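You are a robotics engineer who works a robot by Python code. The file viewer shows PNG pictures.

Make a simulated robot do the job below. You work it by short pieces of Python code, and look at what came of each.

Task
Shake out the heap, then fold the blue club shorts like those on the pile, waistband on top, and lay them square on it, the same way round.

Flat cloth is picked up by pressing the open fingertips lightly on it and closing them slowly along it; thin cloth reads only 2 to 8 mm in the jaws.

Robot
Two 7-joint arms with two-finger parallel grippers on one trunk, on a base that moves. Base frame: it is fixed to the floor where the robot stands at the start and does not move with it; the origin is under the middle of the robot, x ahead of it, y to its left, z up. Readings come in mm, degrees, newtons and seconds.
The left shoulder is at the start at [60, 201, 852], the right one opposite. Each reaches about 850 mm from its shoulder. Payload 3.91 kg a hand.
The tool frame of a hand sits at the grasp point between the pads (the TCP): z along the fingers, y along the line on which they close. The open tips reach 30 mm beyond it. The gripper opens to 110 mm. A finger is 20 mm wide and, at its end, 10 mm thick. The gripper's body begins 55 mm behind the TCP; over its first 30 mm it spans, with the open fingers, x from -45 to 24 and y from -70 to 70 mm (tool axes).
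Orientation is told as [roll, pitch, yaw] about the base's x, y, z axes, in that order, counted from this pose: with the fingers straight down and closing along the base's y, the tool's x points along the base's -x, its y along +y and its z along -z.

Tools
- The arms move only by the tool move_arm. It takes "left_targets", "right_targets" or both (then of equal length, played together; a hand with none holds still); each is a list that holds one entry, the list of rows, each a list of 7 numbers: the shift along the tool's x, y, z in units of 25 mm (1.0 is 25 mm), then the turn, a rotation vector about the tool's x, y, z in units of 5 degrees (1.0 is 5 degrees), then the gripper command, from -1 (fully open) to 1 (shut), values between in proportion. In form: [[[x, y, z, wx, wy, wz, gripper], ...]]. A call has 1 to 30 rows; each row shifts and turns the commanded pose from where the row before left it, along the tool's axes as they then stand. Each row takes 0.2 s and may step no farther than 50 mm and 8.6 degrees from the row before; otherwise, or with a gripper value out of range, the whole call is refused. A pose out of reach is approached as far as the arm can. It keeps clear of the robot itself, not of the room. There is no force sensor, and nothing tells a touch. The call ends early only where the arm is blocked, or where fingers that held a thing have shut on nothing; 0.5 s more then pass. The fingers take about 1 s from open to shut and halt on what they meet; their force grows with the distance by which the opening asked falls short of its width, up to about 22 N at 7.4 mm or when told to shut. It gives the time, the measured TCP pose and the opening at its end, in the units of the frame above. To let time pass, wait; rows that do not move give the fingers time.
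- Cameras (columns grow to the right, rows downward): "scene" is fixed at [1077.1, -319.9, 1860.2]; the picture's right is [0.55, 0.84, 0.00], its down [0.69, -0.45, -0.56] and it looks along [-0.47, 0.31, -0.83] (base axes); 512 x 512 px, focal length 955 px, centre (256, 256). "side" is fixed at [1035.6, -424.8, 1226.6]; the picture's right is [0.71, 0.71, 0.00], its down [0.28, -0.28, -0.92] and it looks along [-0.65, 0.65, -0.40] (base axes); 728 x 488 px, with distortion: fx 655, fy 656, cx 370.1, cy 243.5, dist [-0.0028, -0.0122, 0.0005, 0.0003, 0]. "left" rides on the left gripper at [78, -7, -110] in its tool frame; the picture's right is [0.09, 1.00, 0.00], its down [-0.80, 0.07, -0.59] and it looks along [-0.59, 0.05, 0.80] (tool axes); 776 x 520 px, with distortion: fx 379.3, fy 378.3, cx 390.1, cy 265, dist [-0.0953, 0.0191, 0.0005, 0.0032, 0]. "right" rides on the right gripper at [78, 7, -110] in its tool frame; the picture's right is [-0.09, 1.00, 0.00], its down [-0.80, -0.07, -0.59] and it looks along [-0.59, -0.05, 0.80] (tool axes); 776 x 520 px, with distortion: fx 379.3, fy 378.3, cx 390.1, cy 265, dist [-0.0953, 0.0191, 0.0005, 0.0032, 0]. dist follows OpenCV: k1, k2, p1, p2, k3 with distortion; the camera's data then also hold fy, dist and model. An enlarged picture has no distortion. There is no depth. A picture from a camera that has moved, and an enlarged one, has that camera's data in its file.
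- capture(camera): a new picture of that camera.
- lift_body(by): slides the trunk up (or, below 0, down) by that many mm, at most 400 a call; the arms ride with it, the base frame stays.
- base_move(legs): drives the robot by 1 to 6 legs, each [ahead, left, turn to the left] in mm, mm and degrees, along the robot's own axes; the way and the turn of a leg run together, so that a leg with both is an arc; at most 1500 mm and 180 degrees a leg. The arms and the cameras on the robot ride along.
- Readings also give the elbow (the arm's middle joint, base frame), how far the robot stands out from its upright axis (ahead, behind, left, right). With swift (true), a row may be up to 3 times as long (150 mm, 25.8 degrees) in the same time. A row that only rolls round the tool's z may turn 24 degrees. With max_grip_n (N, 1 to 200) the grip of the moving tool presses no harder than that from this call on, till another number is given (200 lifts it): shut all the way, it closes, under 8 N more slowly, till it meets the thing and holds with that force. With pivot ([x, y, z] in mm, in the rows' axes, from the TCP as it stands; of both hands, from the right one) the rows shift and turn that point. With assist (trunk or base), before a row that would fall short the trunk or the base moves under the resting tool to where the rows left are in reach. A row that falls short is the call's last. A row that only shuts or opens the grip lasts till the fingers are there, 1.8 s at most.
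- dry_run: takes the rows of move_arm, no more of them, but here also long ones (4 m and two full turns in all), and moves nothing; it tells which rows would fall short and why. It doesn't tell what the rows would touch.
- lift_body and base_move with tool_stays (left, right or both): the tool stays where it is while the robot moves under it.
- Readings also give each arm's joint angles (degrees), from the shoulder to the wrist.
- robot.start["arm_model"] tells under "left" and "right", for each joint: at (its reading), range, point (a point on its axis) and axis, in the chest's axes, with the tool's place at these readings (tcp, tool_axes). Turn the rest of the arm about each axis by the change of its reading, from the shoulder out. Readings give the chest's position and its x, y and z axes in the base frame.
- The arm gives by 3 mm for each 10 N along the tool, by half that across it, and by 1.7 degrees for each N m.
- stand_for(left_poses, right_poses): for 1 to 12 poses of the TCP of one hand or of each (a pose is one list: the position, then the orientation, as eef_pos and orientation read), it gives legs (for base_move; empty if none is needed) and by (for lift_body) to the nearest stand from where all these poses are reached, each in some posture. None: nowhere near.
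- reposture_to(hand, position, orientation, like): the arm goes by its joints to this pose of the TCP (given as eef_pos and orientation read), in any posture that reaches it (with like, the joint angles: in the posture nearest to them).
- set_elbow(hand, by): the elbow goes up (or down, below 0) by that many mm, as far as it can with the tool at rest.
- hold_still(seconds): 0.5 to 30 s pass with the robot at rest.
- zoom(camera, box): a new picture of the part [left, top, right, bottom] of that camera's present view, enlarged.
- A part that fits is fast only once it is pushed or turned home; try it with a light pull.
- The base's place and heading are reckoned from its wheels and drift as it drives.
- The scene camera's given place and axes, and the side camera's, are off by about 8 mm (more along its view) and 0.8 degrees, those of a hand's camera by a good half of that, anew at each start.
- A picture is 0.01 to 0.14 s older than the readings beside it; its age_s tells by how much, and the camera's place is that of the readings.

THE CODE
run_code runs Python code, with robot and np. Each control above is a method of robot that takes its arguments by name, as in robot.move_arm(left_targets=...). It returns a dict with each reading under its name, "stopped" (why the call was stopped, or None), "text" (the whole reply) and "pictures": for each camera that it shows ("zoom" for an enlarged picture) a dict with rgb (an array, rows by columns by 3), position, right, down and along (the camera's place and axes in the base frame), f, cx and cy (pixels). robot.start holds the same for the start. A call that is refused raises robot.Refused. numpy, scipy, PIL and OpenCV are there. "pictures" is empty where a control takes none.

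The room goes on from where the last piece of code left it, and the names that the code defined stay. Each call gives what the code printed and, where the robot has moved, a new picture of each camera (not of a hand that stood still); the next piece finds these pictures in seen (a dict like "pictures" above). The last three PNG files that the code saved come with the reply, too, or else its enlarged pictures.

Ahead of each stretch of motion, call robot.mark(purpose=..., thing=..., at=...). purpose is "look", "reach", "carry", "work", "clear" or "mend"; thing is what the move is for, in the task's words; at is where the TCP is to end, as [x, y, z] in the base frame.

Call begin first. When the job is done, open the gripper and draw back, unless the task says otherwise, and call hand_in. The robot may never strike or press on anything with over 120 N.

Request:
begin()

```text
The code runs in /workdir/runs/start0.
time: 0.0
left_eef_pos: [481.5, 204.4, 1085.8]
left_orientation: [0.0, -0.1, 0.0]
left_gripper_width: 110.0
left_joint angles: [-27.3, 27.6, -17.1, 41.8, -13.1, 115.1, 6.6]
left_elbow: [199.0, 237.0, 1159.0]
right_eef_pos: [362.7, -102.0, 1099.7]
right_orientation: [-0.1, 0.1, 0.2]
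right_gripper_width: 110.0
right_joint angles: [-31.9, 14.8, 10.8, 63.5, -19.2, 114.7, 36.4]
right_elbow: [133.0, -271.0, 1175.0]
trunk travel left (down, up): [-296.0, 294.0]
robot x, y, heading: [0.5, 2.9, -0.0]
stands out: [530.0, 290.0, 300.0, 350.0]
chest position: [1.4, 0.1, 852.2]
chest axes: [[1.0, 0.0, -0.0017], [0.0, 1.0, -0.0001], [0.0017, 0.0001, 1.0]]
at 0 s; pictures: scene, right, left, side
```

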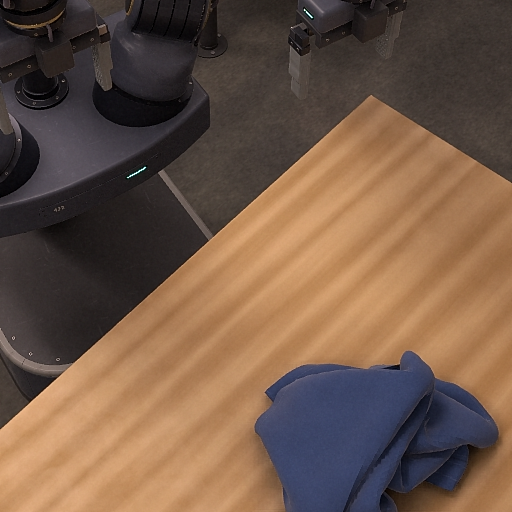

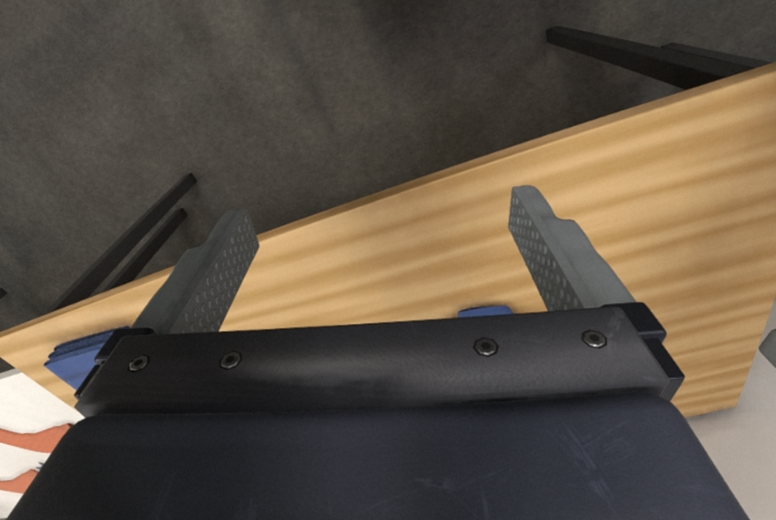

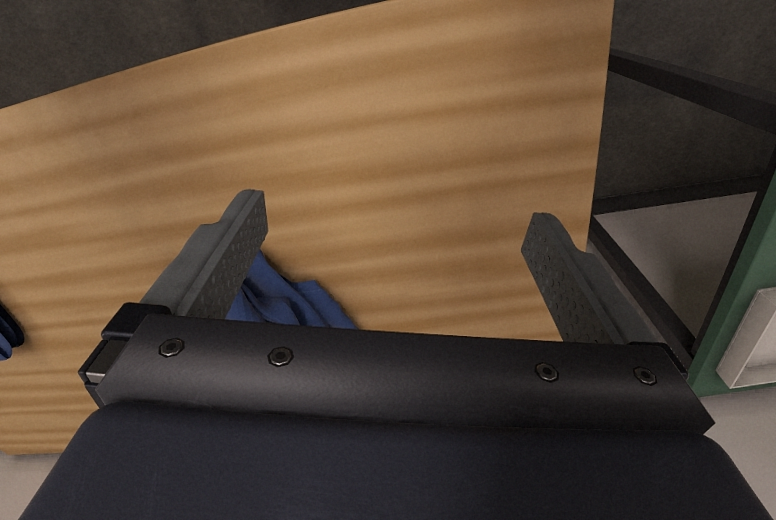

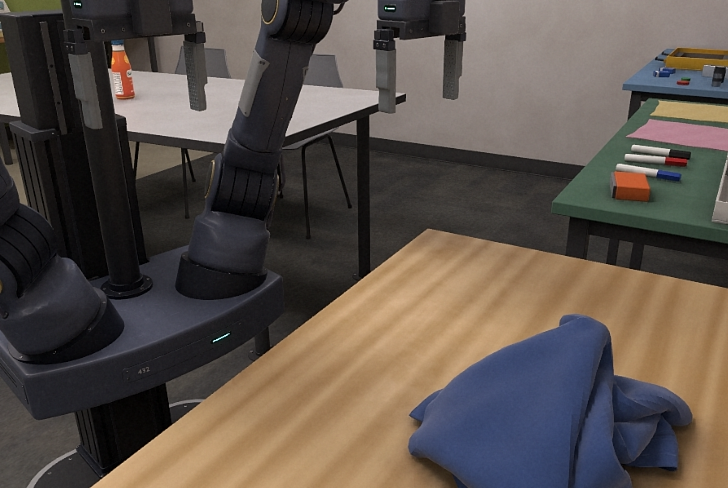

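```python
import numpy as np, cv2, json
from PIL import Image
S=robot.start
for k,v in S.items():
    if k=='pictures':
        for c,p in v.items():
            print(c,{kk:(vv if kk!='rgb' else vv.shape) for kk,vv in p.items()})
    else: print(k,v)
print([m for m in dir(robot) if not m.startswith('_')])
```

```text
stopped None
text time: 0.0
left_eef_pos: [481.5, 204.4, 1085.8]
left_orientation: [0.0, -0.1, 0.0]
left_gripper_width: 110.0
left_joint angles: [-27.3, 27.6, -17.1, 41.8, -13.1, 115.1, 6.6]
left_elbow: [199.0, 237.0, 1159.0]
right_eef_pos: [362.7, -102.0, 1099.7]
right_orientation: [-0.1, 0.1, 0.2]
right_gripper_width: 110.0
right_joint angles: [-31.9, 14.8, 10.8, 63.5, -19.2, 114.7, 36.4]
right_elbow: [133.0, -271.0, 1175.0]
trunk travel left (down, up): [-296.0, 294.0]
robot x, y, heading: [0.5, 2.9, -0.0]
stands out: [530.0, 290.0, 300.0, 350.0]
chest position: [1.4, 0.1, 852.2]
chest axes: [[1.0, 0.0, -0.0017], [0.0, 1.0, -0.0001], [0.0017, 0.0001, 1.0]]
time 0.0
left_eef_pos [481.5, 204.4, 1085.8]
left_orientation [0.0, -0.1, 0.0]
left_gripper_width 110.0
left_joint angles [-27.3, 27.6, -17.1, 41.8, -13.1, 115.1, 6.6]
left_elbow [199.0, 237.0, 1159.0]
right_eef_pos [362.7, -102.0, 1099.7]
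right_orientation [-0.1, 0.1, 0.2]
right_gripper_width 110.0
right_joint angles [-31.9, 14.8, 10.8, 63.5, -19.2, 114.7, 36.4]
right_elbow [133.0, -271.0, 1175.0]
trunk travel left (down, up) [-296.0, 294.0]
robot x, y, heading [0.5, 2.9, -0.0]
stands out [530.0, 290.0, 300.0, 350.0]
chest position [1.4, 0.1, 852.2]
chest axes [[1.0, 0.0, -0.0017], [0.0, 1.0, -0.0001], [0.0017, 0.0001, 1.0]]
scene {'position': array([1077.1, -319.9, 1860.2]), 'right': array([0.5469, 0.8372, 0.    ]), 'down': array([ 0.6947, -0.4538, -0.5581]), 'along': array([-0.4673,  0.3052, -0.8298]), 'f': 955.4, 'cx': 256.0, 'cy': 256.0, 'age_s': 0.096, 'rgb': (512, 512, 3)}
right {'position': array([ 284.7,  -95.5, 1209.4]), 'right': array([ 0.0843,  0.9965, -0.0013]), 'down': array([ 0.8019, -0.0671,  0.5938]), 'along': array([ 0.5916, -0.051 , -0.8046]), 'f': 379.3, 'cx': 390.1, 'cy': 265.0, 'fy': 378.3, 'dist': array([-0.0953,  0.0191,  0.0005,  0.0032,  0.    ]), 'model': 'radial', 'age_s': 0.048, 'rgb': (520, 776, 3)}
left {'position': array([ 403.2,  197. , 1196.2]), 'right': array([-8.87e-02,  9.96e-01, -5.00e-04]), 'down': array([0.8001, 0.0716, 0.5956]), 'along': array([ 0.5934,  0.0525, -0.8033]), 'f': 379.3, 'cx': 390.1, 'cy': 265.0, 'fy': 378.3, 'dist': array([-0.0953,  0.0191,  0.0005,  0.0032,  0.    ]), 'model': 'radial', 'age_s': 0.046, 'rgb': (520, 776, 3)}
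side {'position': array([1035.6, -424.8, 1226.6]), 'right': array([0.7071, 0.7071, 0.    ]), 'down': array([ 0.2814, -0.2814, -0.9174]), 'along': array([-0.6487,  0.6487, -0.3979]), 'f': 655.0, 'cx': 370.1, 'cy': 243.5, 'fy': 656.0, 'dist': array([-0.0028, -0.0122,  0.0005,  0.0003,  0.    ]), 'model': 'radial', 'age_s': 0.075, 'rgb': (488, 728, 3)}
arm_model {'left': {'at': [-27.35, 27.56, -17.11, 41.8, -13.05, 115.14, 6.58], 'range': [[-129.0, 129.0], [-84.0, 118.0], [-147.0, 147.0], [2.0, 152.0], [-164.0, 164.0], [-115.0, 115.0], [-172.0, 172.0]], 'point': [[58.8, 146.2, -150.9], [58.6, 201.3, 0.3], [100.1, 211.9, 92.2], [197.0, 236.5, 306.7], [286.6, 226.2, 349.5], [477.0, 204.3, 440.5], [477.3, 204.2, 370.5]], 'axis': [[-0.0016, 0.3428, 0.9394], [0.4599, 0.8344, -0.3037], [-0.4095, -0.1042, -0.9063], [0.2077, 0.9567, -0.2038], [-0.8974, 0.1035, -0.4289], [0.1145, 0.9934, 0.0001], [-0.0044, 0.0004, 1.0]], 'slides': [False, False, False, False, False, False, False], 'tcp': [477.9, 204.2, 235.5], 'tool_axes': [[-1.0, -0.0001, -0.0044], [-0.0001, 1.0, -0.0004], [0.0044, -0.0004, -1.0]]}, 'right': {'at': [-31.87, 14.77, 10.85, 63.52, -19.24, 114.74, 36.37], 'range': [[-129.0, 129.0], [-84.0, 118.0], [-147.0, 147.0], [2.0, 152.0], [-164.0, 164.0], [-115.0, 115.0], [-172.0, 172.0]], 'point': [[58.8, -146.3, -150.9], [58.6, -201.5, 0.3], [80.4, -222.3, 97.1], [131.3, -270.8, 323.0], [204.0, -216.8, 364.9], [358.6, -101.9, 453.8], [358.8, -102.0, 383.8]], 'axis': [[0.0016, 0.343, -0.9394], [-0.5285, 0.7977, 0.2904], [0.215, -0.2052, 0.9548], [-0.6736, 0.6767, 0.2971], [0.7288, 0.5414, 0.4192], [-0.5955, 0.8033, -0.0022], [0.002, -0.0013, -1.0]], 'slides': [False, False, False, False, False, False, False], 'tcp': [359.1, -102.2, 248.8], 'tool_axes': [[-1.0, -0.0031, -0.002],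 [-0.0031, 1.0, -0.0013], [0.002, -0.0013, -1.0]]}}
['Refused', 'start']
at 0 s; pictures: none, as the robot has not moved
```

```python
from scipy.spatial.transform import Rotation as Rot
def K(p): return np.array([[p['f'],0,p['cx']],[0,p.get('fy',p['f']),p['cy']],[0,0,1.]])
def Rm(p): return np.array([p['right'],p['down'],p['along']],float)
def dist(p): return np.array(p['dist'],float) if p.get('dist') is not None else np.zeros(5)
def ray(p,uv):
    n=cv2.undistortPointsIter(np.array([[uv]],float),K(p),dist(p),None,None,(cv2.TERM_CRITERIA_COUNT|cv2.TERM_CRITERIA_EPS,100,1e-9))[0,0]
    d=Rm(p).T@np.array([n[0],n[1],1.]); return np.array(p['position'],float),d/np.linalg.norm(d)
def onz(p,uv,z):
    o,d=ray(p,uv); return o+d*(z-o[2])/d[2]
def proj(p,X):
    X=np.atleast_2d(np.array(X,float)); c=(X-p['position'])@Rm(p).T
    x=c[:,0]/c[:,2];y=c[:,1]/c[:,2];k1,k2,p1,p2,k3=dist(p);r2=x*x+y*y
    f=1+k1*r2+k2*r2**2+k3*r2**3
    u=(x*f+2*p1*x*y+p2*(r2+2*x*x))*p['f']+p['cx']; v=(y*f+p1*(r2+2*y*y)+2*p2*x*y)*p.get('fy',p['f'])+p['cy']
    bad=(c[:,2]<=0)|(r2>4); u[bad]=-1e4; v[bad]=-1e4
    return np.stack([u,v],1)
def tri(*obs):
    A=np.zeros((3,3));b=np.zeros(3);rs=[]
    for p,uv in obs:
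        o,d=ray(p,uv);M=np.eye(3)-np.outer(d,d);A+=M;b+=M@o;rs.append((o,M))
    X=np.linalg.solve(A,b); return X.round(1),[round(float(np.linalg.norm(M@(X-o))),1) for o,M in rs]
def ortho(p,z,xr,yr,s=1.0,grid=100):
    # top view: up = +x, left = +y
    xs=np.arange(xr[1],xr[0],-1/s); ys=np.arange(yr[1],yr[0],-1/s)
    XX,YY=np.meshgrid(xs,ys,indexing='ij')
    uv=proj(p,np.stack([XX.ravel(),YY.ravel(),np.full(XX.size,z)],1)).reshape(XX.shape+(2,)).astype(np.float32)
    im=cv2.remap(np.ascontiguousarray(p['rgb']),uv[...,0],uv[...,1],cv2.INTER_CUBIC)
    if grid:
        for x in np.arange(np.ceil(xr[0]/grid)*grid,xr[1],grid):
            r=int((xr[1]-x)*s); cv2.line(im,(0,r),(12,r),(255,255,0),1); cv2.putText(im,str(int(x)),(14,r+4),0,0.4,(255,255,0),1)
            for y in np.arange(np.ceil(yr[0]/grid)*grid,yr[1],grid):
                cv2.drawMarker(im,(int((yr[1]-y)*s),r),(255,255,0),cv2.MARKER_CROSS,5,1)
        for y in np.arange(np.ceil(yr[0]/grid)*grid,yr[1],grid):
            c=int((yr[1]-y)*s); cv2.putText(im,str(int(y)),(c-14,12),0,0.4,(255,255,0),1)
    return im
def save(im,n): Image.fromarray(np.ascontiguousarray(im)).save(n+'.png')
P0=S['pictures']
print(tri((P0['scene'],(372,95)),(P0['side'],(429,229))))
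print(tri((P0['scene'],(409,351)),(P0['side'],(570,315))))
print(tri((P0['scene'],(497,436)),(P0['side'],(692,417))))
print(tri((P0['scene'],(265,392)),(P0['side'],(409,415))))
z=robot.zoom(camera='right',box=[0,280,180,420])
z=robot.zoom(camera='side',box=[390,280,720,488])
z=robot.zoom(camera='scene',box=[240,320,512,512])
```

```text
(array([347.3, 384.2, 799.8]), [17.7, 17.7])
(array([759.6, 108.9, 907.4]), [17.1, 17.1])
(array([874.2, 160.5, 820.7]), [17.6, 17.6])
(array([670.7, -25.2, 808.3]), [15.3, 15.3])
at 0 s; pictures: 002_zoom.png, 003_zoom.png, 004_zoom.png
```

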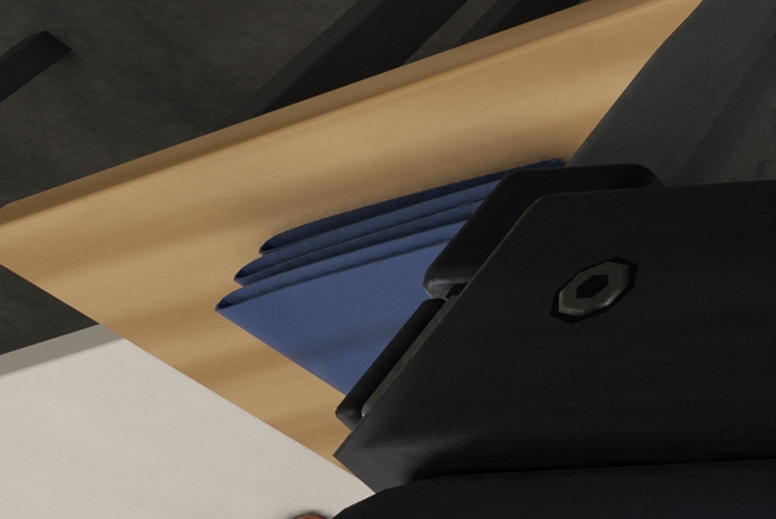

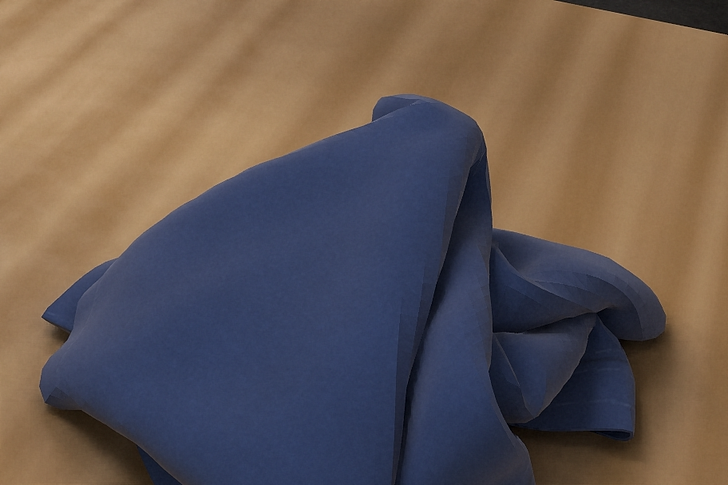

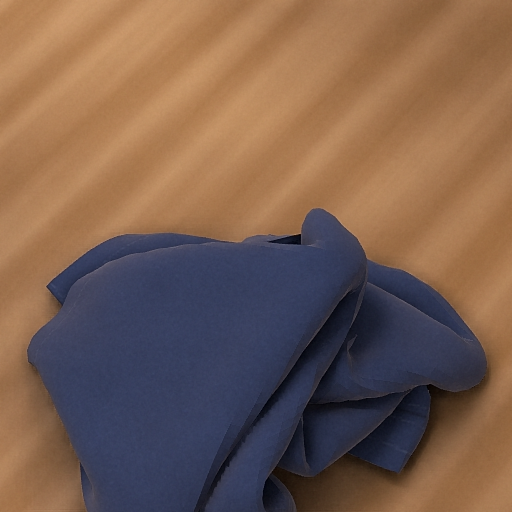

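```python
ims=[ortho(P0[c],780,(200,1300),(-1100,600),0.45) for c in ['scene','side','left','right']]
save(np.vstack([np.hstack(ims[:2]),np.hstack(ims[2:])]),'o')
robot.zoom(camera='side',box=[350,0,510,130]); robot.zoom(camera='scene',box=[270,0,430,130])
```

```text
at 0 s; pictures: o.png
```

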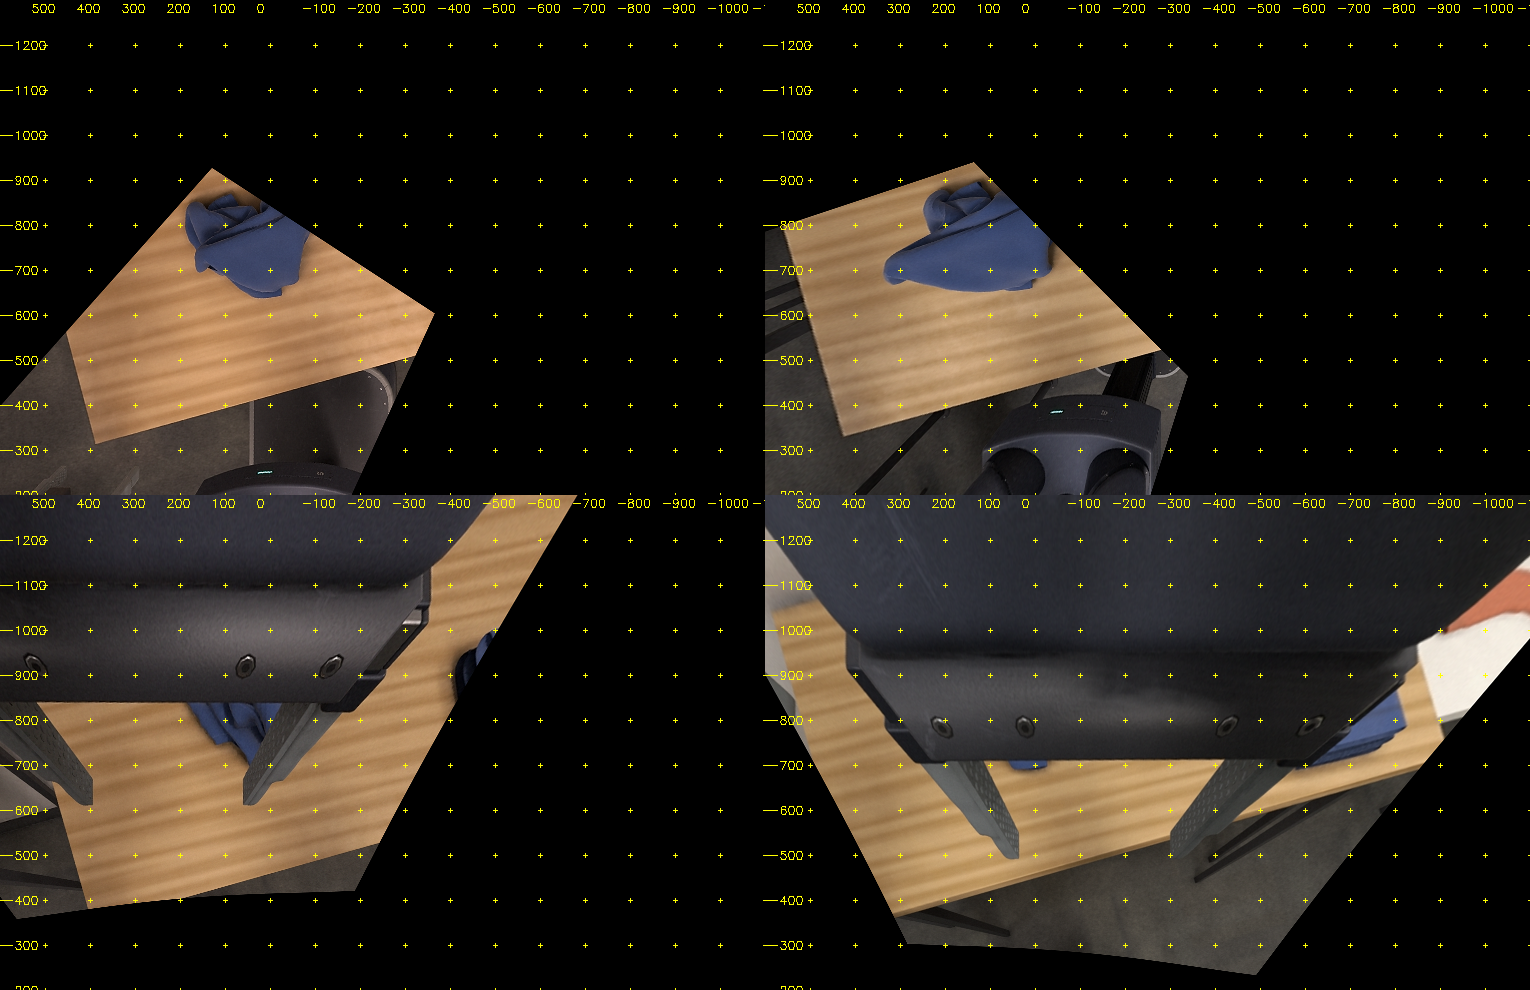

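```python
print('LED',tri((P0['scene'],(137,172)),(P0['side'],(221,338))))
for z in (250,300,350): print(z,onz(P0['scene'],(50,372),z).round(),onz(P0['scene'],(210,238),z).round())
def woodmask(im):
    h=cv2.cvtColor(np.ascontiguousarray(im),cv2.COLOR_RGB2HSV); return (h[...,0]>8)&(h[...,0]<25)&(h[...,1]>80)&(h[...,2]>90)
def edgepts(p,cols):
    m=woodmask(p['rgb']);out=[]
    for c in cols:
        r=np.where(m[:,c])[0]
        r=[x for x in r if m[x:x+6,c].all()]
        if len(r): out.append((c,r[0]-0.5))
    return out
E={'left':edgepts(P0['left'],range(10,370,20)),'right':edgepts(P0['right'],[10,40,70,100,130,280,320,360,400,440,480,520,560,600,640,680,720,760]),
 'scene':edgepts(P0['scene'],range(80,360,20)),'side':edgepts(P0['side'],range(220,420,20))}
for z in (740,760,780,800):
    for c in E:
        X=np.array([onz(P0[c],uv,z) for uv in E[c]]); k=np.polyfit(X[:,1],X[:,0],1)
        print(z,c,round(np.degrees(np.arctan(-k[0])),2),round(k[1],1),np.abs(np.polyval(k,X[:,1])-X[:,0]).max().round(1))
robot.zoom(camera='right',box=[520,0,776,170]);robot.zoom(camera='right',box=[0,150,300,350])
```

```text
LED (array([146. ,  73.3, 624.4]), [17.1, 17.1])
250 [ 179. -195.  250.] [ 81. 218. 250.]
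300 [ 206. -199.  300.] [112. 201. 300.]
350 [ 234. -203.  350.] [143. 184. 350.]
740 left 15.77 459.6 0.5
740 right 15.79 468.0 1.1
740 scene 15.53 400.3 0.6
740 side 14.83 404.6 1.9
760 left 15.77 459.6 0.5
760 right 15.79 459.1 1.1
760 scene 15.53 410.8 0.6
760 side 14.83 425.9 1.8
780 left 15.77 459.6 0.5
780 right 15.79 450.1 1.1
780 scene 15.53 421.3 0.6
780 side 14.83 447.3 1.7
800 left 15.77 459.5 0.5
800 right 15.79 441.1 1.0
800 scene 15.53 431.8 0.6
800 side 14.83 468.6 1.7
at 0 s; pictures: 007_zoom.png, 008_zoom.png
```

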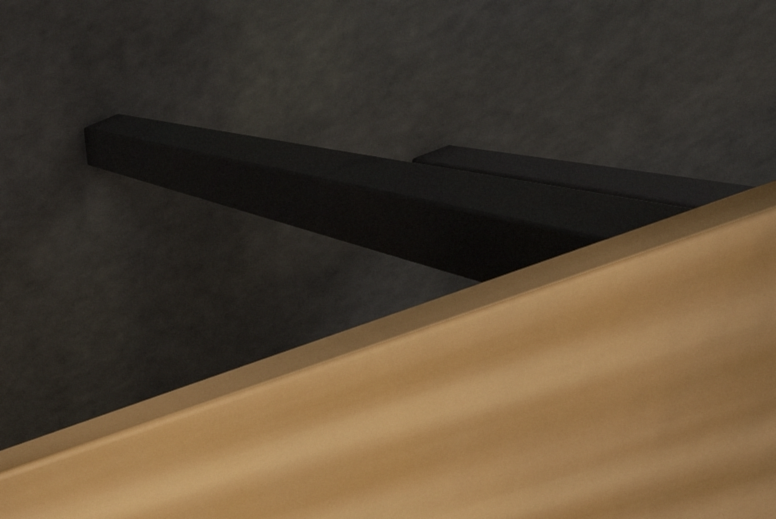

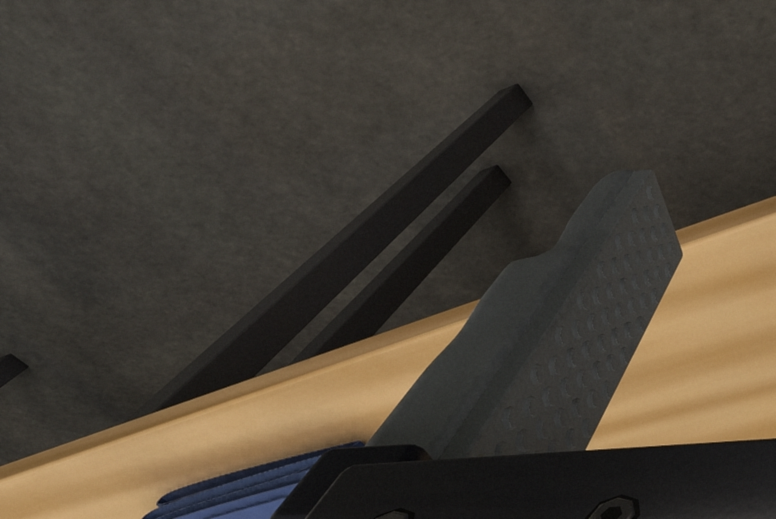

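```python
TH=np.radians(15.78)
RT=Rot.from_euler('z',TH).as_matrix()   # table frame -> base frame
def T2B(p): return RT@np.array(p,float)
def B2T(p): return RT.T@np.array(p,float)
def camT(p):
    q=dict(p)
    for k in ('position','right','down','along'): q[k]=B2T(p[k])
    return q
print([B2T(onz(P0['right'],uv,0)).round() for uv in [(547,35),(663,45),(193,175),(185,210)]])
R0=np.diag([-1.,1,-1])
ST=dict(S)
def upd(r):
    for k,v in r.items():
        if k not in('pictures',): ST[k]=v
    return r
def pose(h):
    return B2T(ST[h+'_eef_pos']), RT.T@Rot.from_euler('xyz',ST[h+'_orientation'],degrees=True).as_matrix()@R0
def ori(roll=0,pitch=0,yaw=0): return Rot.from_euler('xyz',[roll,pitch,yaw],degrees=True).as_matrix()@R0
def rpy(R): return Rot.from_matrix(R@R0).as_euler('xyz',degrees=True)
def show():
    for h in('left','right'):
        p,R=pose(h); print(h,p.round(1),rpy(R).round(1),'w',ST[h+'_gripper_width'],'q',ST[h+'_joint angles'],'elb',B2T(ST[h+'_elbow']).round())
    x,y,t=ST['robot x, y, heading']; print('robot',B2T([x,y,0]).round(1)[:2],round(t-np.degrees(TH),2),'chest z',ST['chest position'][2],'t',ST['time'],'stopped',ST['stopped'])
def leg_to(a,b,hd=0):
    x,y,t=ST['robot x, y, heading']; D=T2B([a,b,0])-np.array([x,y,0]); th=np.radians(hd)+TH-np.radians(t)
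    v=Rot.from_euler('z',-np.radians(t)-th/2).apply(D)*((th/2)/np.sin(th/2) if abs(th)>1e-6 else 1)
    return [float(v[0]),float(v[1]),float(np.degrees(th))]
robot.mark(purpose='reach',thing='heap of blue club shorts',at=[float(v) for v in T2B([660,35,1290])])
upd(robot.lift_body(by=200))
L=leg_to(170,-170);print(L)
upd(robot.base_move(legs=[L]));show()
```

```text
[array([479., 214.,   0.]), array([612., 538.,   0.]), array([ 477., -990.,    0.]), array([  579., -1106.,     0.])]
[191.4379818480948, -148.32675617849526, 15.779999999999998]
left [ 651.4   31.3 1285.6] [0.  0.  0.2] w 110.0 q [-27.4, 27.6, -17.4, 41.8, -12.9, 115.1, 6.5] elb [ 368.   62. 1359.]
right [ 533.2 -275.4 1299.3] [-0.1  0.2  0.3] w 110.0 q [-32.0, 14.8, 10.6, 63.6, -19.1, 114.7, 36.3] elb [ 304. -444. 1376.]
robot [ 166.4 -176. ] 0.12 chest z 1052.6 t 5.0 stopped None
at 5 s; pictures: scene, right, left, side
```

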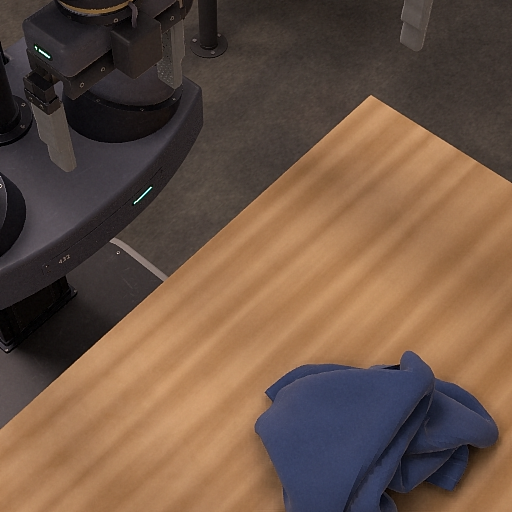

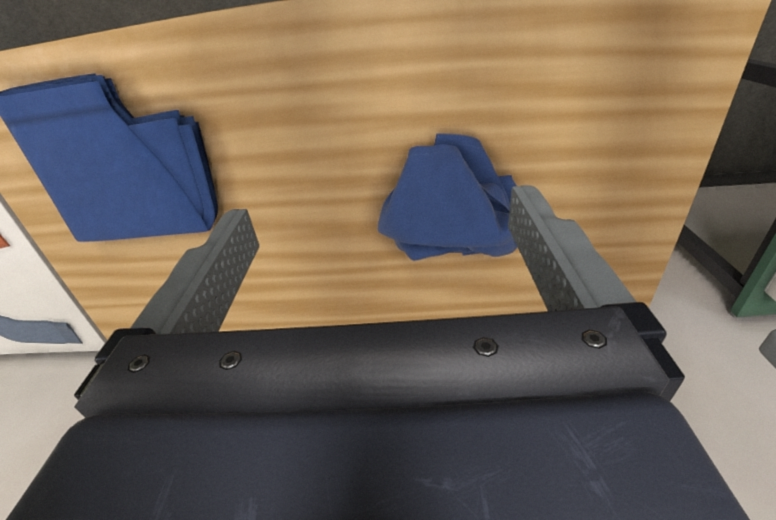

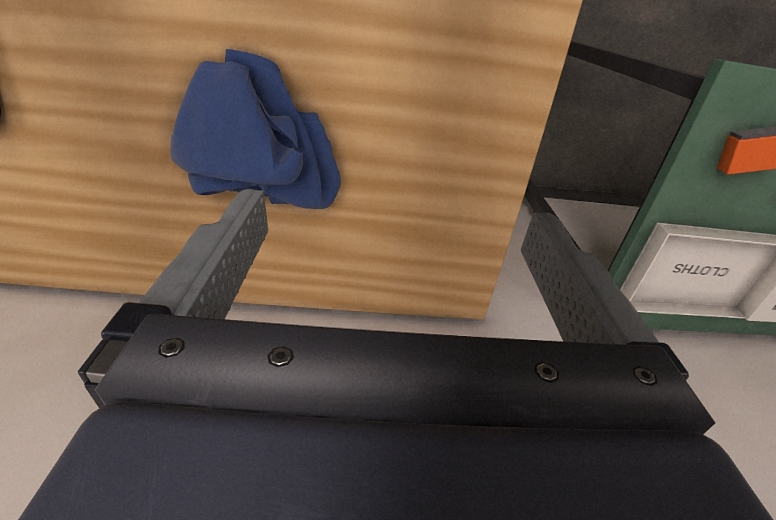

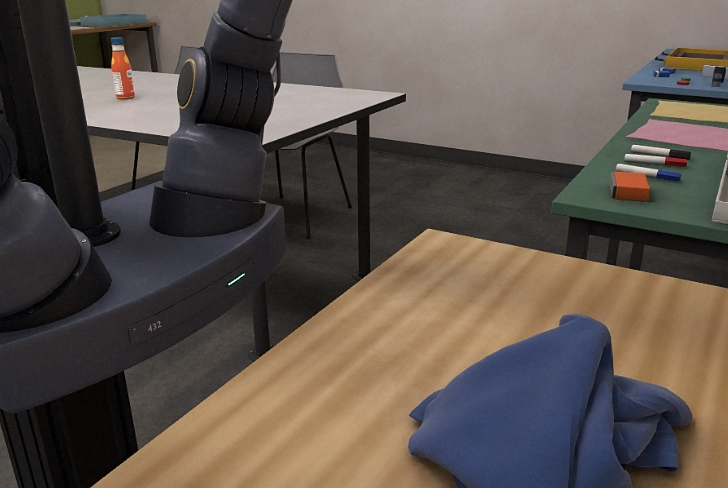

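```python
P1={c:camT(seen[c]) for c in seen}
def zoom(c,box):
    return camT(robot.zoom(camera=c,box=[float(v) for v in box])['pictures']['zoom'])
Zp=zoom('right',[0,50,260,260]); Zl=zoom('left',[150,30,370,220]); Zr=zoom('right',[360,120,540,270])
```

```text
at 5 s; pictures: 012_zoom.png, 013_zoom.png, 014_zoom.png
```

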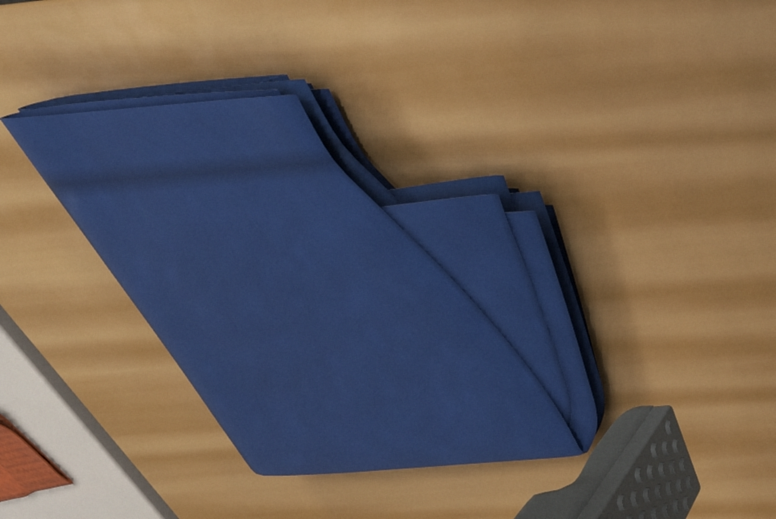

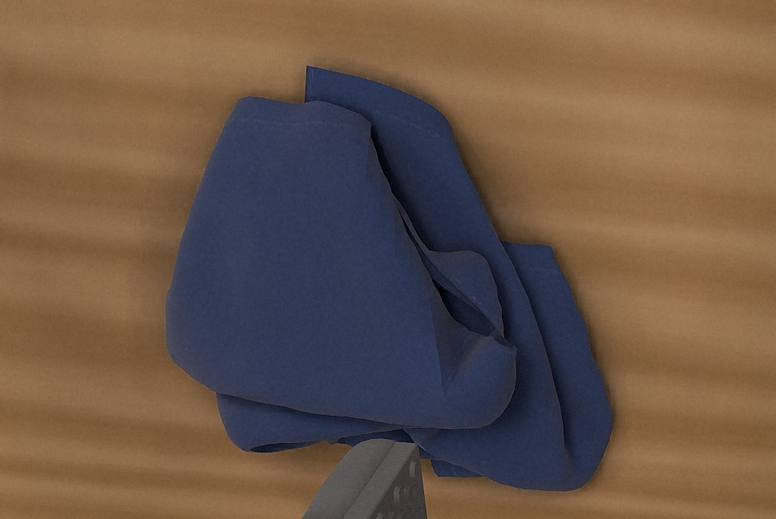

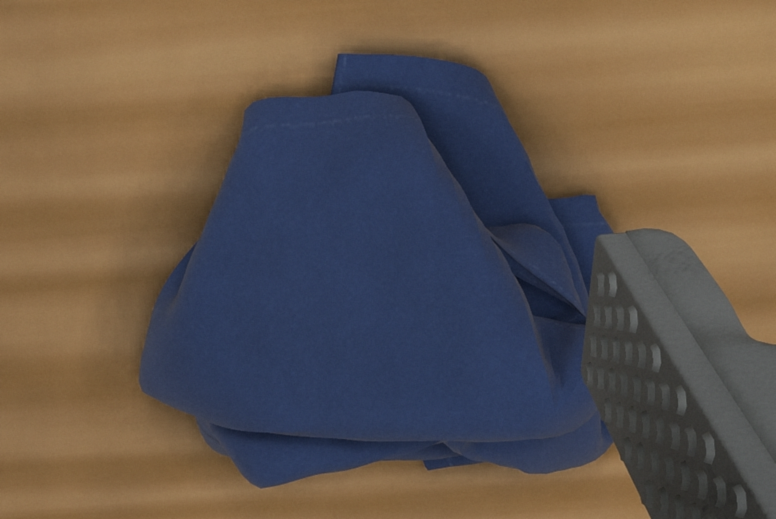

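```python
def enh(im,g=2.2,sig=0.8):
    f=cv2.GaussianBlur(im.astype(np.float32),(0,0),sig) if sig else im.astype(np.float32)
    return np.clip(f*g,0,255).astype(np.uint8)
def enh2(im,sig=1.0,k=9,big=14):
    f=im.astype(np.float32).mean(2); a=cv2.GaussianBlur(f,(0,0),sig); b=cv2.GaussianBlur(f,(0,0),big)
    g=np.clip(70+a*0.8+k*(a-b),0,255).astype(np.uint8); return np.dstack([g]*3)
print('hem corner',tri((Zl,(307,66)),(Zr,(339,54))))
print('hem corner2',tri((Zl,(551,246)),(Zr,(595,195))))
print('wb corner',tri((Zl,(438,476)),(Zr,(427,469))))
print('top hem',tri((Zl,(240,99)),(Zr,(247,104))))
P0T={c:camT(P0[c]) for c in P0}
print('pile corner',tri((Zp,(2,119)),(P0T['right'],(217*180/776,280+308*140/519))))
print('table far left',tri((P1['left'],(487,319)),(P0T['right'],(738,405))))
o=ortho(Zp,820,(480,960),(-1100,-480),1.5)
save(enh(o,1.8,0),'a')
save(np.hstack([enh2(Zl['rgb']),enh2(Zr['rgb'])]),'b')
Zs=zoom('side',[580,360,710,488]);Zs2=zoom('scene',[370,390,500,512])
save(np.hstack([enh(Zs['rgb'][:480],2.2),enh(Zs2['rgb'][:480],2.2)]),'c')
```

```text
hem corner (array([ 651.7, -210.1,  785.8]), [0.7, 0.7])
hem corner2 (array([737.5, -77.3, 779.3]), [1.0, 1.0])
wb corner (array([ 900.6, -160.4,  787.4]), [2.0, 2.0])
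top hem (array([ 674. , -255. ,  778.2]), [0.3, 0.3])
pile corner (array([ 505.9, -914.7,  820. ]), [2.9, 2.9])
table far left (array([1166. ,  296. ,  775.4]), [5.2, 5.2])
at 5 s; pictures: a.png, b.png, c.png
```

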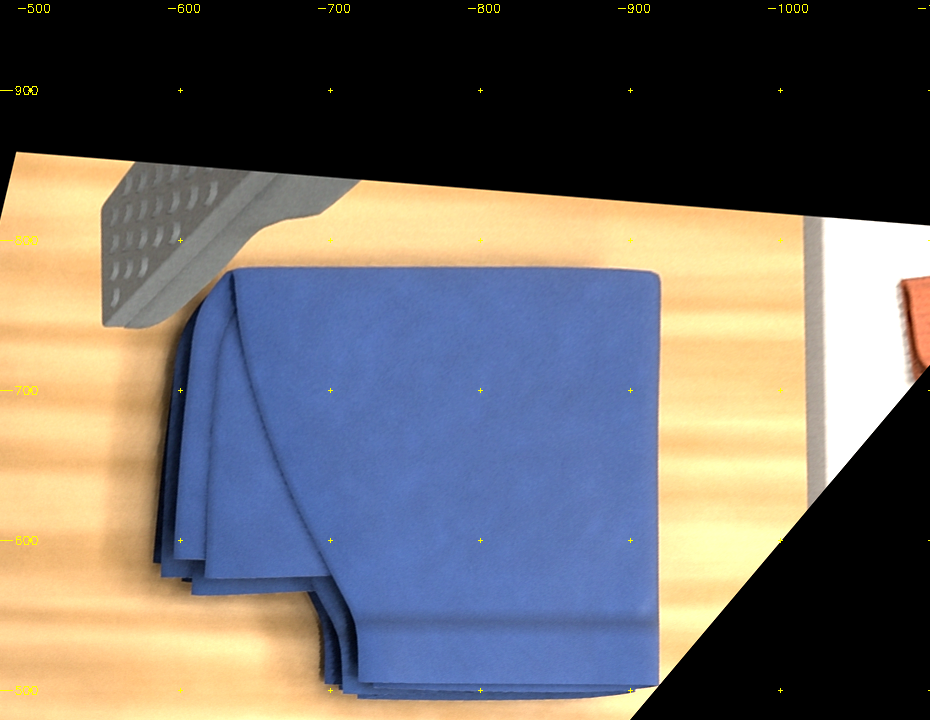

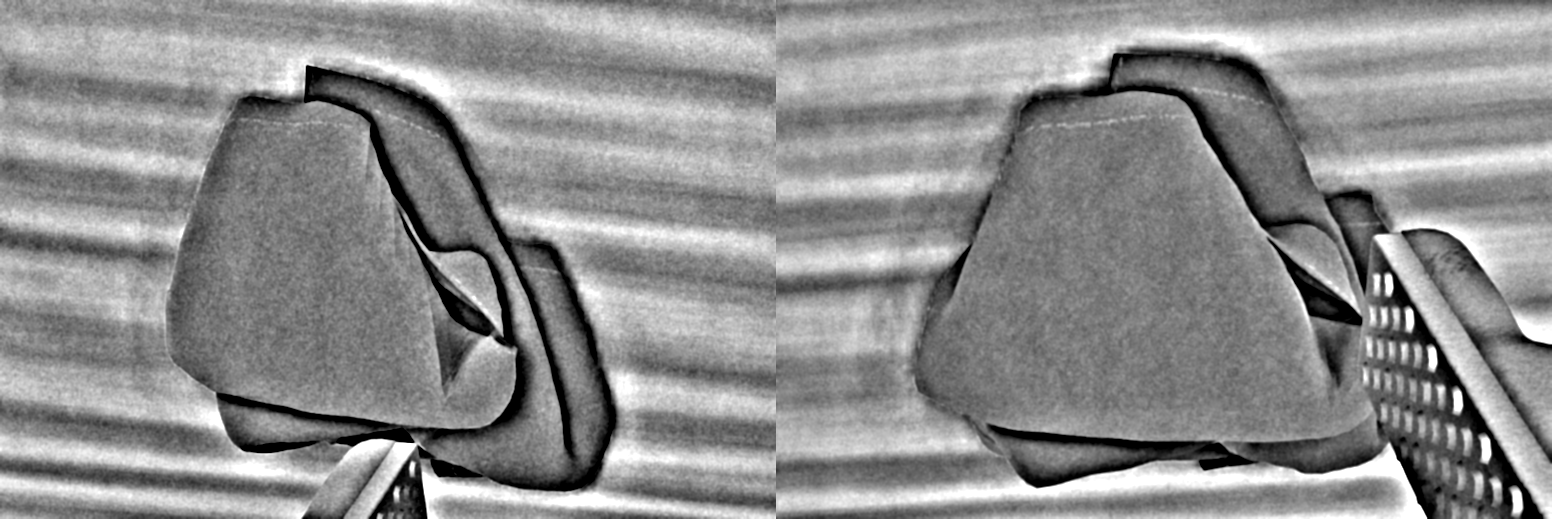

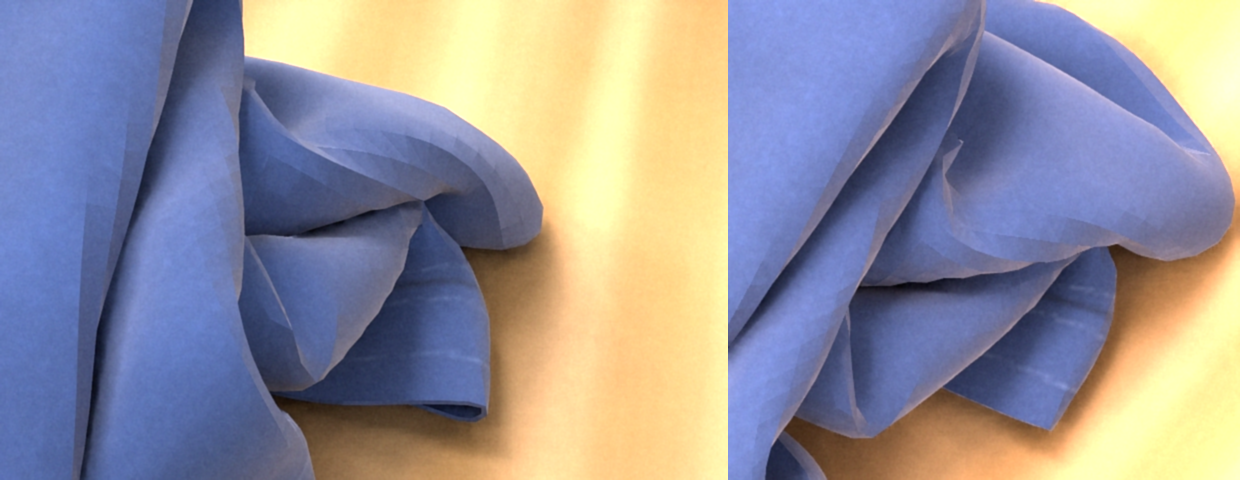

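```python
def poseof(D,h): return B2T(D[h+'_eef_pos']), RT.T@Rot.from_euler('xyz',D[h+'_orientation'],degrees=True).as_matrix()@R0
S1=dict(ST)
def tipc(D,h,s):
    p,R=poseof(D,h); return p+R@np.array([0,s*(D[h+'_gripper_width']/2+5),30])
def crop(p,c,r=25,k=6,g=1.6):
    x,y=int(c[0])-r,int(c[1])-r
    M=np.array([[k,0,-k*x],[0,k,-k*y]],float)
    im=enh(cv2.warpAffine(np.ascontiguousarray(p['rgb']),M,(2*r*k,2*r*k),flags=cv2.INTER_CUBIC),g,0)
    for i in range(0,2*r,10):
        cv2.putText(im,str(x+i),(i*k,10),0,0.35,(255,255,0),1);cv2.putText(im,str(y+i),(0,i*k+4),0,0.35,(255,255,0),1)
        for j in range(0,2*r,10): cv2.circle(im,(i*k,j*k),1,(255,255,0),-1)
    cv2.drawMarker(im,(int((c[0]-x)*k),int((c[1]-y)*k)),(255,0,0),cv2.MARKER_CROSS,9,1)
    return im
tiles=[]
for nm,D,P in(('0',S,P0T),('1',S1,P1)):
    for c in('scene','side'):
        for h in('left','right'):
            for s in(-1,1):
                uv=proj(P[c],tipc(D,h,s))[0]
                if 0<uv[0]<P[c]['rgb'].shape[1] and 0<uv[1]<P[c]['rgb'].shape[0]:
                    t=crop(P[c],uv,30,5); cv2.putText(t,f'{nm} {c} {h} {s}',(60,290),0,0.6,(0,255,0),1); tiles.append(t); print(nm,c,h,s,uv.round(1))
while len(tiles)%5: tiles.append(np.zeros_like(tiles[0]))
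save(np.vstack([np.hstack(tiles[i:i+5]) for i in range(0,len(tiles),5)]),'a')
```

```text
0 scene left -1 [311.4 101.8]
0 scene left 1 [394.9  60.6]
0 scene right -1 [ 18.1 139.4]
0 scene right 1 [115.3  94.8]
0 side left -1 [378.9 112.3]
0 side left 1 [441.7  98.7]
0 side right -1 [ 86.9 126.7]
0 side right 1 [190.3 109.3]
1 scene left -1 [425.6  50.8]
1 scene right -1 [ 79.5 176.1]
1 scene right 1 [183.5  91.8]
at 5 s; pictures: a.png
```

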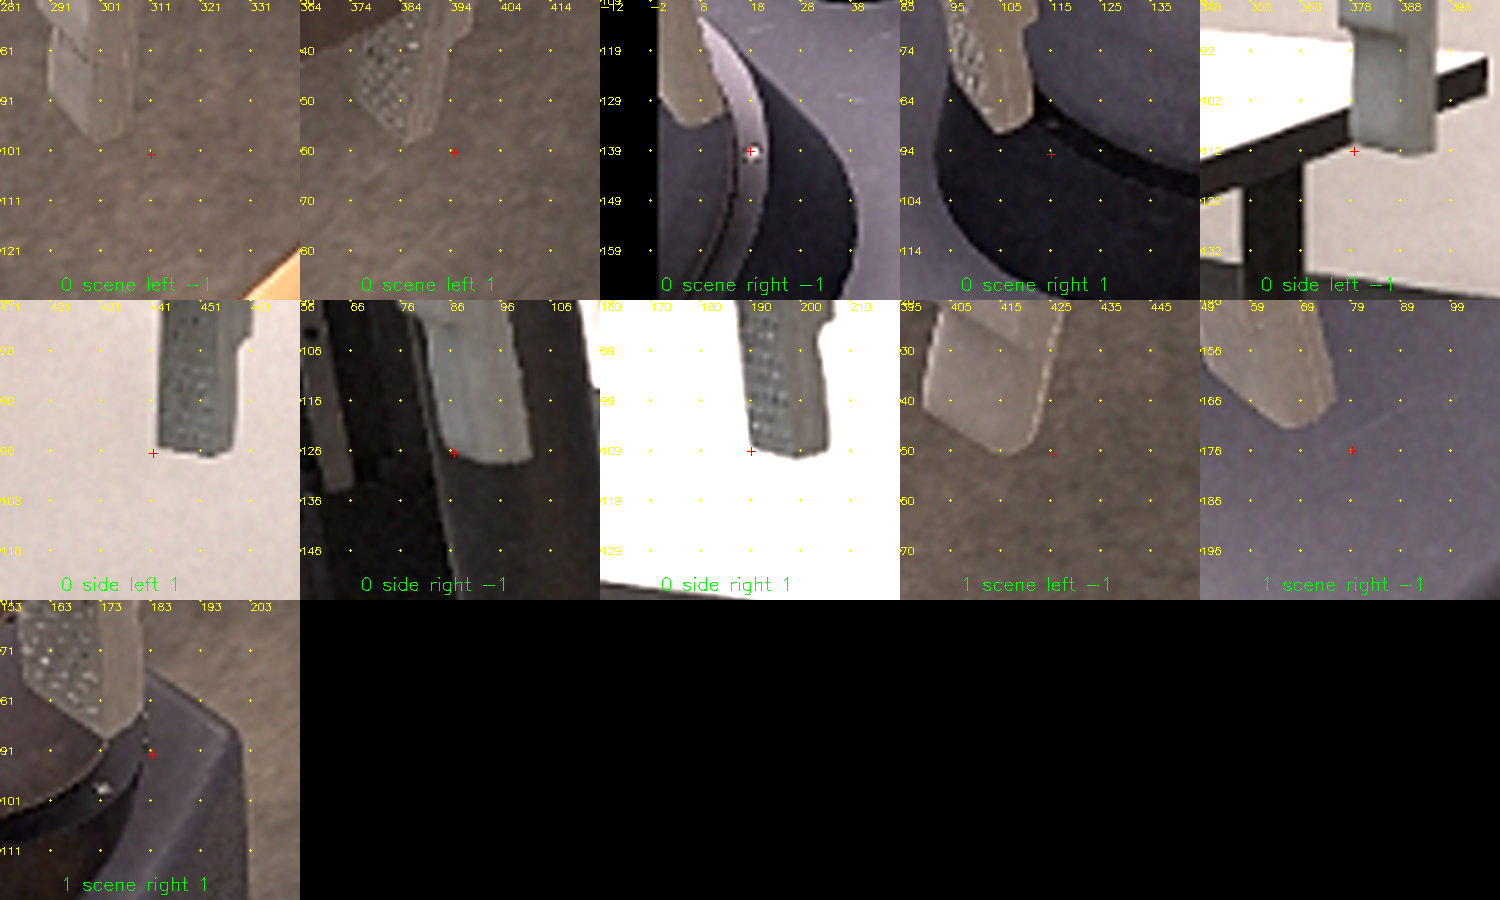

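```python
from scipy.optimize import least_squares
CN=['scene','side','left','right']
def corr(p,c,x,stand=1):
    i=CN.index(c); d=x[6*i:6*i+6]; q=dict(p); R=Rm(p)
    pos=np.array(p['position'])+R.T@d[3:]; R=Rot.from_rotvec(np.radians(d[:3])).as_matrix()@R
    if stand==0 and i>1:
        Q=Rot.from_euler('z',x[26],degrees=True).as_matrix(); pos=Q@pos+[x[24],x[25],0]; R=R@Q.T
    q['position']=pos;q['right'],q['down'],q['along']=R; return q
tips=[(0,S,P0T,'scene','left',-1,(299.2,92.3)),(0,S,P0T,'scene','left',1,(382.7,52.3)),(0,S,P0T,'scene','right',1,(103.7,84.3)),
(1,S1,P1,'scene','left',-1,(410.3,44)),(1,S1,P1,'scene','right',-1,(64,164)),(1,S1,P1,'scene','right',1,(169.3,80)),
(0,S,P0T,'side','left',-1,(386.5,111.5)),(0,S,P0T,'side','left',1,(450,98)),(0,S,P0T,'side','right',-1,(93,126.5)),(0,S,P0T,'side','right',1,(198,109))]
Zs3=zoom('side',[390,280,720,488]); Zs4=zoom('scene',[240,320,512,512])
PTS={'A':[(Zl,'left',1,(307,66),2),(Zr,'right',1,(339,54),2),(Zs3,'side',1,(42,317),2),(Zs4,'scene',1,(47,286),2)],
'B':[(Zl,'left',1,(438,476),3),(Zr,'right',1,(427,469),3),(Zs,'side',1,(487,412),5),(Zs2,'scene',1,(327,428),4)],
'C':[(Zl,'left',1,(551,246),3),(Zr,'right',1,(595,195),3)],
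'P':[(Zp,'right',1,(2,119),3),(P0T['right'],'right',0,(217*180/776,280+308*140/519),1)]}
def bedge(p,rows=None,cols=None,side='last'):
    m=woodmask(p['rgb']);out=[]
    for t in (rows if rows is not None else cols):
        l=m[t,:] if rows is not None else m[:,t]
        idx=[i for i in np.where(l)[0] if l[max(i-5,0):i+1].all()] if side=='last' else [i for i in np.where(l)[0] if l[i:i+6].all()]
        if not len(idx): continue
        e=idx[-1]+.5 if side=='last' else idx[0]-.5
        out.append((e,t) if rows is not None else (t,e))
    return out
LINES=[('near',P0T['left'],'left',0,E['left'][::3]),('near',P0T['scene'],'scene',1,E['scene'][::3]),('near',P0T['side'],'side',1,E['side'][::3]),
('near',P1['right'],'right',1,edgepts(P1['right'],range(10,260,60))),
('left',P0T['left'],'left',0,bedge(P0T['left'],rows=range(10,200,45))),('left',P1['left'],'left',1,bedge(P1['left'],rows=range(10,310,60))),
('left',P1['right'],'right',1,bedge(P1['right'],rows=range(10,290,60))),('left',P1['scene'],'scene',1,edgepts(P1['scene'],range(385,510,30))),
('left',P1['side'],'side',1,edgepts(P1['side'],range(450,720,60))),
('far',P1['left'],'left',1,bedge(P1['left'],cols=[20,80,130,280,350,420,470]))]
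def resid(x,verbose=False):
    r=[]
    for i,c in enumerate(CN):
        sa,sp=(0.6,6) if i<2 else (0.35,3)
        r+=list(x[6*i:6*i+3]/sa)+list(x[6*i+3:6*i+6]/sp)
    r+=[x[24]/6,x[25]/6,x[26]/0.4]
    zt,an,bl,af,ang=x[27:32]
    for st,D,P,c,h,s,uv in tips:
        X=tipc(D,h,s)
        if st==0: X=Rot.from_euler('z',x[26],degrees=True).apply(X)+[x[24],x[25],0]
        e=(proj(corr(P[c],c,x),X)[0]-uv)/1.2; r+=list(e)
        if verbose: print(c,h,s,e.round(1))
    for j,(n,ob) in enumerate(PTS.items()):
        X=x[32+3*j:35+3*j]
        for p,c,st,uv,sg in ob:
            e=(proj(corr(p,c,x,st),X)[0]-uv)/sg; r+=list(e)
            if verbose: print(n,c,X.round(1),e.round(1))
    Q=Rot.from_euler('z',-ang,degrees=True).as_matrix()
    for n,p,c,st,uvs in LINES:
        q=corr(p,c,x,st); X=np.array([Q@onz(q,uv,zt) for uv in uvs])
        e=(X[:,0]-an if n=='near' else X[:,1]-bl if n=='left' else X[:,0]-af)/2; r+=list(e)
        if verbose: print(n,c,st,e.round(1))
    return np.array(r)
x0=np.r_[np.zeros(27),780,442,295,1165,0,[651,-210,785],[900,-160,787],[737,-77,780],[505,-914,820]]
sol=least_squares(resid,x0,loss='soft_l1');XC=sol.x;resid(XC,True);print(XC[:24].reshape(4,6).round(2),XC[24:32].round(2))
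```

```text
scene left -1 [0.5 0.3]
scene left 1 [0.7 0.2]
scene right 1 [ 0.5 -0.5]
scene left -1 [ 0.2 -0.8]
scene right -1 [-0.2  0. ]
scene right 1 [-0.4  1. ]
side left -1 [ -0.3 -23.7]
side left 1 [ 12.9 -42.6]
side right -1 [-0.3 23.1]
side right 1 [-3.4  2.4]
A left [ 650.4 -212.1  811.3] [-0.3 -1. ]
A right [ 650.4 -212.1  811.3] [-0.7 -0.3]
A side [ 650.4 -212.1  811.3] [ 1.9 -1.6]
A scene [ 650.4 -212.1  811.3] [0.4 3.5]
B left [ 887.9 -163.3  821.8] [-0.1  0.3]
B right [ 887.9 -163.3  821.8] [1.6 1. ]
B side [ 887.9 -163.3  821.8] [-1.   5.4]
B scene [ 887.9 -163.3  821.8] [ 0.2 -0.7]
C left [733.6 -84.1 808. ] [ 0. -0.]
C right [733.6 -84.1 808. ] [-0.  0.]
P right [ 505.2 -910.6  825.2] [0.6 0.2]
P right [ 505.2 -910.6  825.2] [-0.9 -0.1]
near left 0 [-1.  -0.7 -0.5 -0.3 -0.3  0.1]
near scene 1 [0.2 0.4 0.2 0.5 0.8]
near side 1 [-5.9 -1.2  5.5 11.6]
near right 1 [-0.2  0.1 -0.1 -0.1  0.5]
left left 0 [ 0.1  0.1 -0.2 -0.4 -0.4]
left left 1 [0.4 0.2 0.1 0.4 0.2]
left right 1 [-0.3 -0.5 -0.3  0.2  0.8]
left scene 1 [ 0.2  0.7  0.3  0.  -0.3]
left side 1 [-94.6 -91.2 -88.2   2.6 238.8]
far left 1 [ 0.5  0.2 -0.2 -0.1 -0.2  0.1 -0.3]
[[ 4.1000e-01 -4.9000e-01  5.2000e-01  7.1700e+00  3.0900e+00 -4.4700e+00]
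 [ 1.1400e+01  1.4270e+01 -5.2700e+00  1.7018e+02 -1.2138e+02  5.4650e+01]
 [-6.0000e-02  5.7000e-01  3.0000e-02 -5.4300e+00  2.4300e+00  1.5000e+00]
 [ 5.4000e-01 -0.0000e+00 -4.9000e-01 -9.9000e-01  1.6200e+00 -2.3100e+00]] [7.40000e-01 1.71000e+00 1.00000e-02 8.09380e+02 4.43070e+02 2.62430e+02
 1.13635e+03 1.20000e-01]
at 5 s; pictures: 017_zoom.png, 018_zoom.png
```

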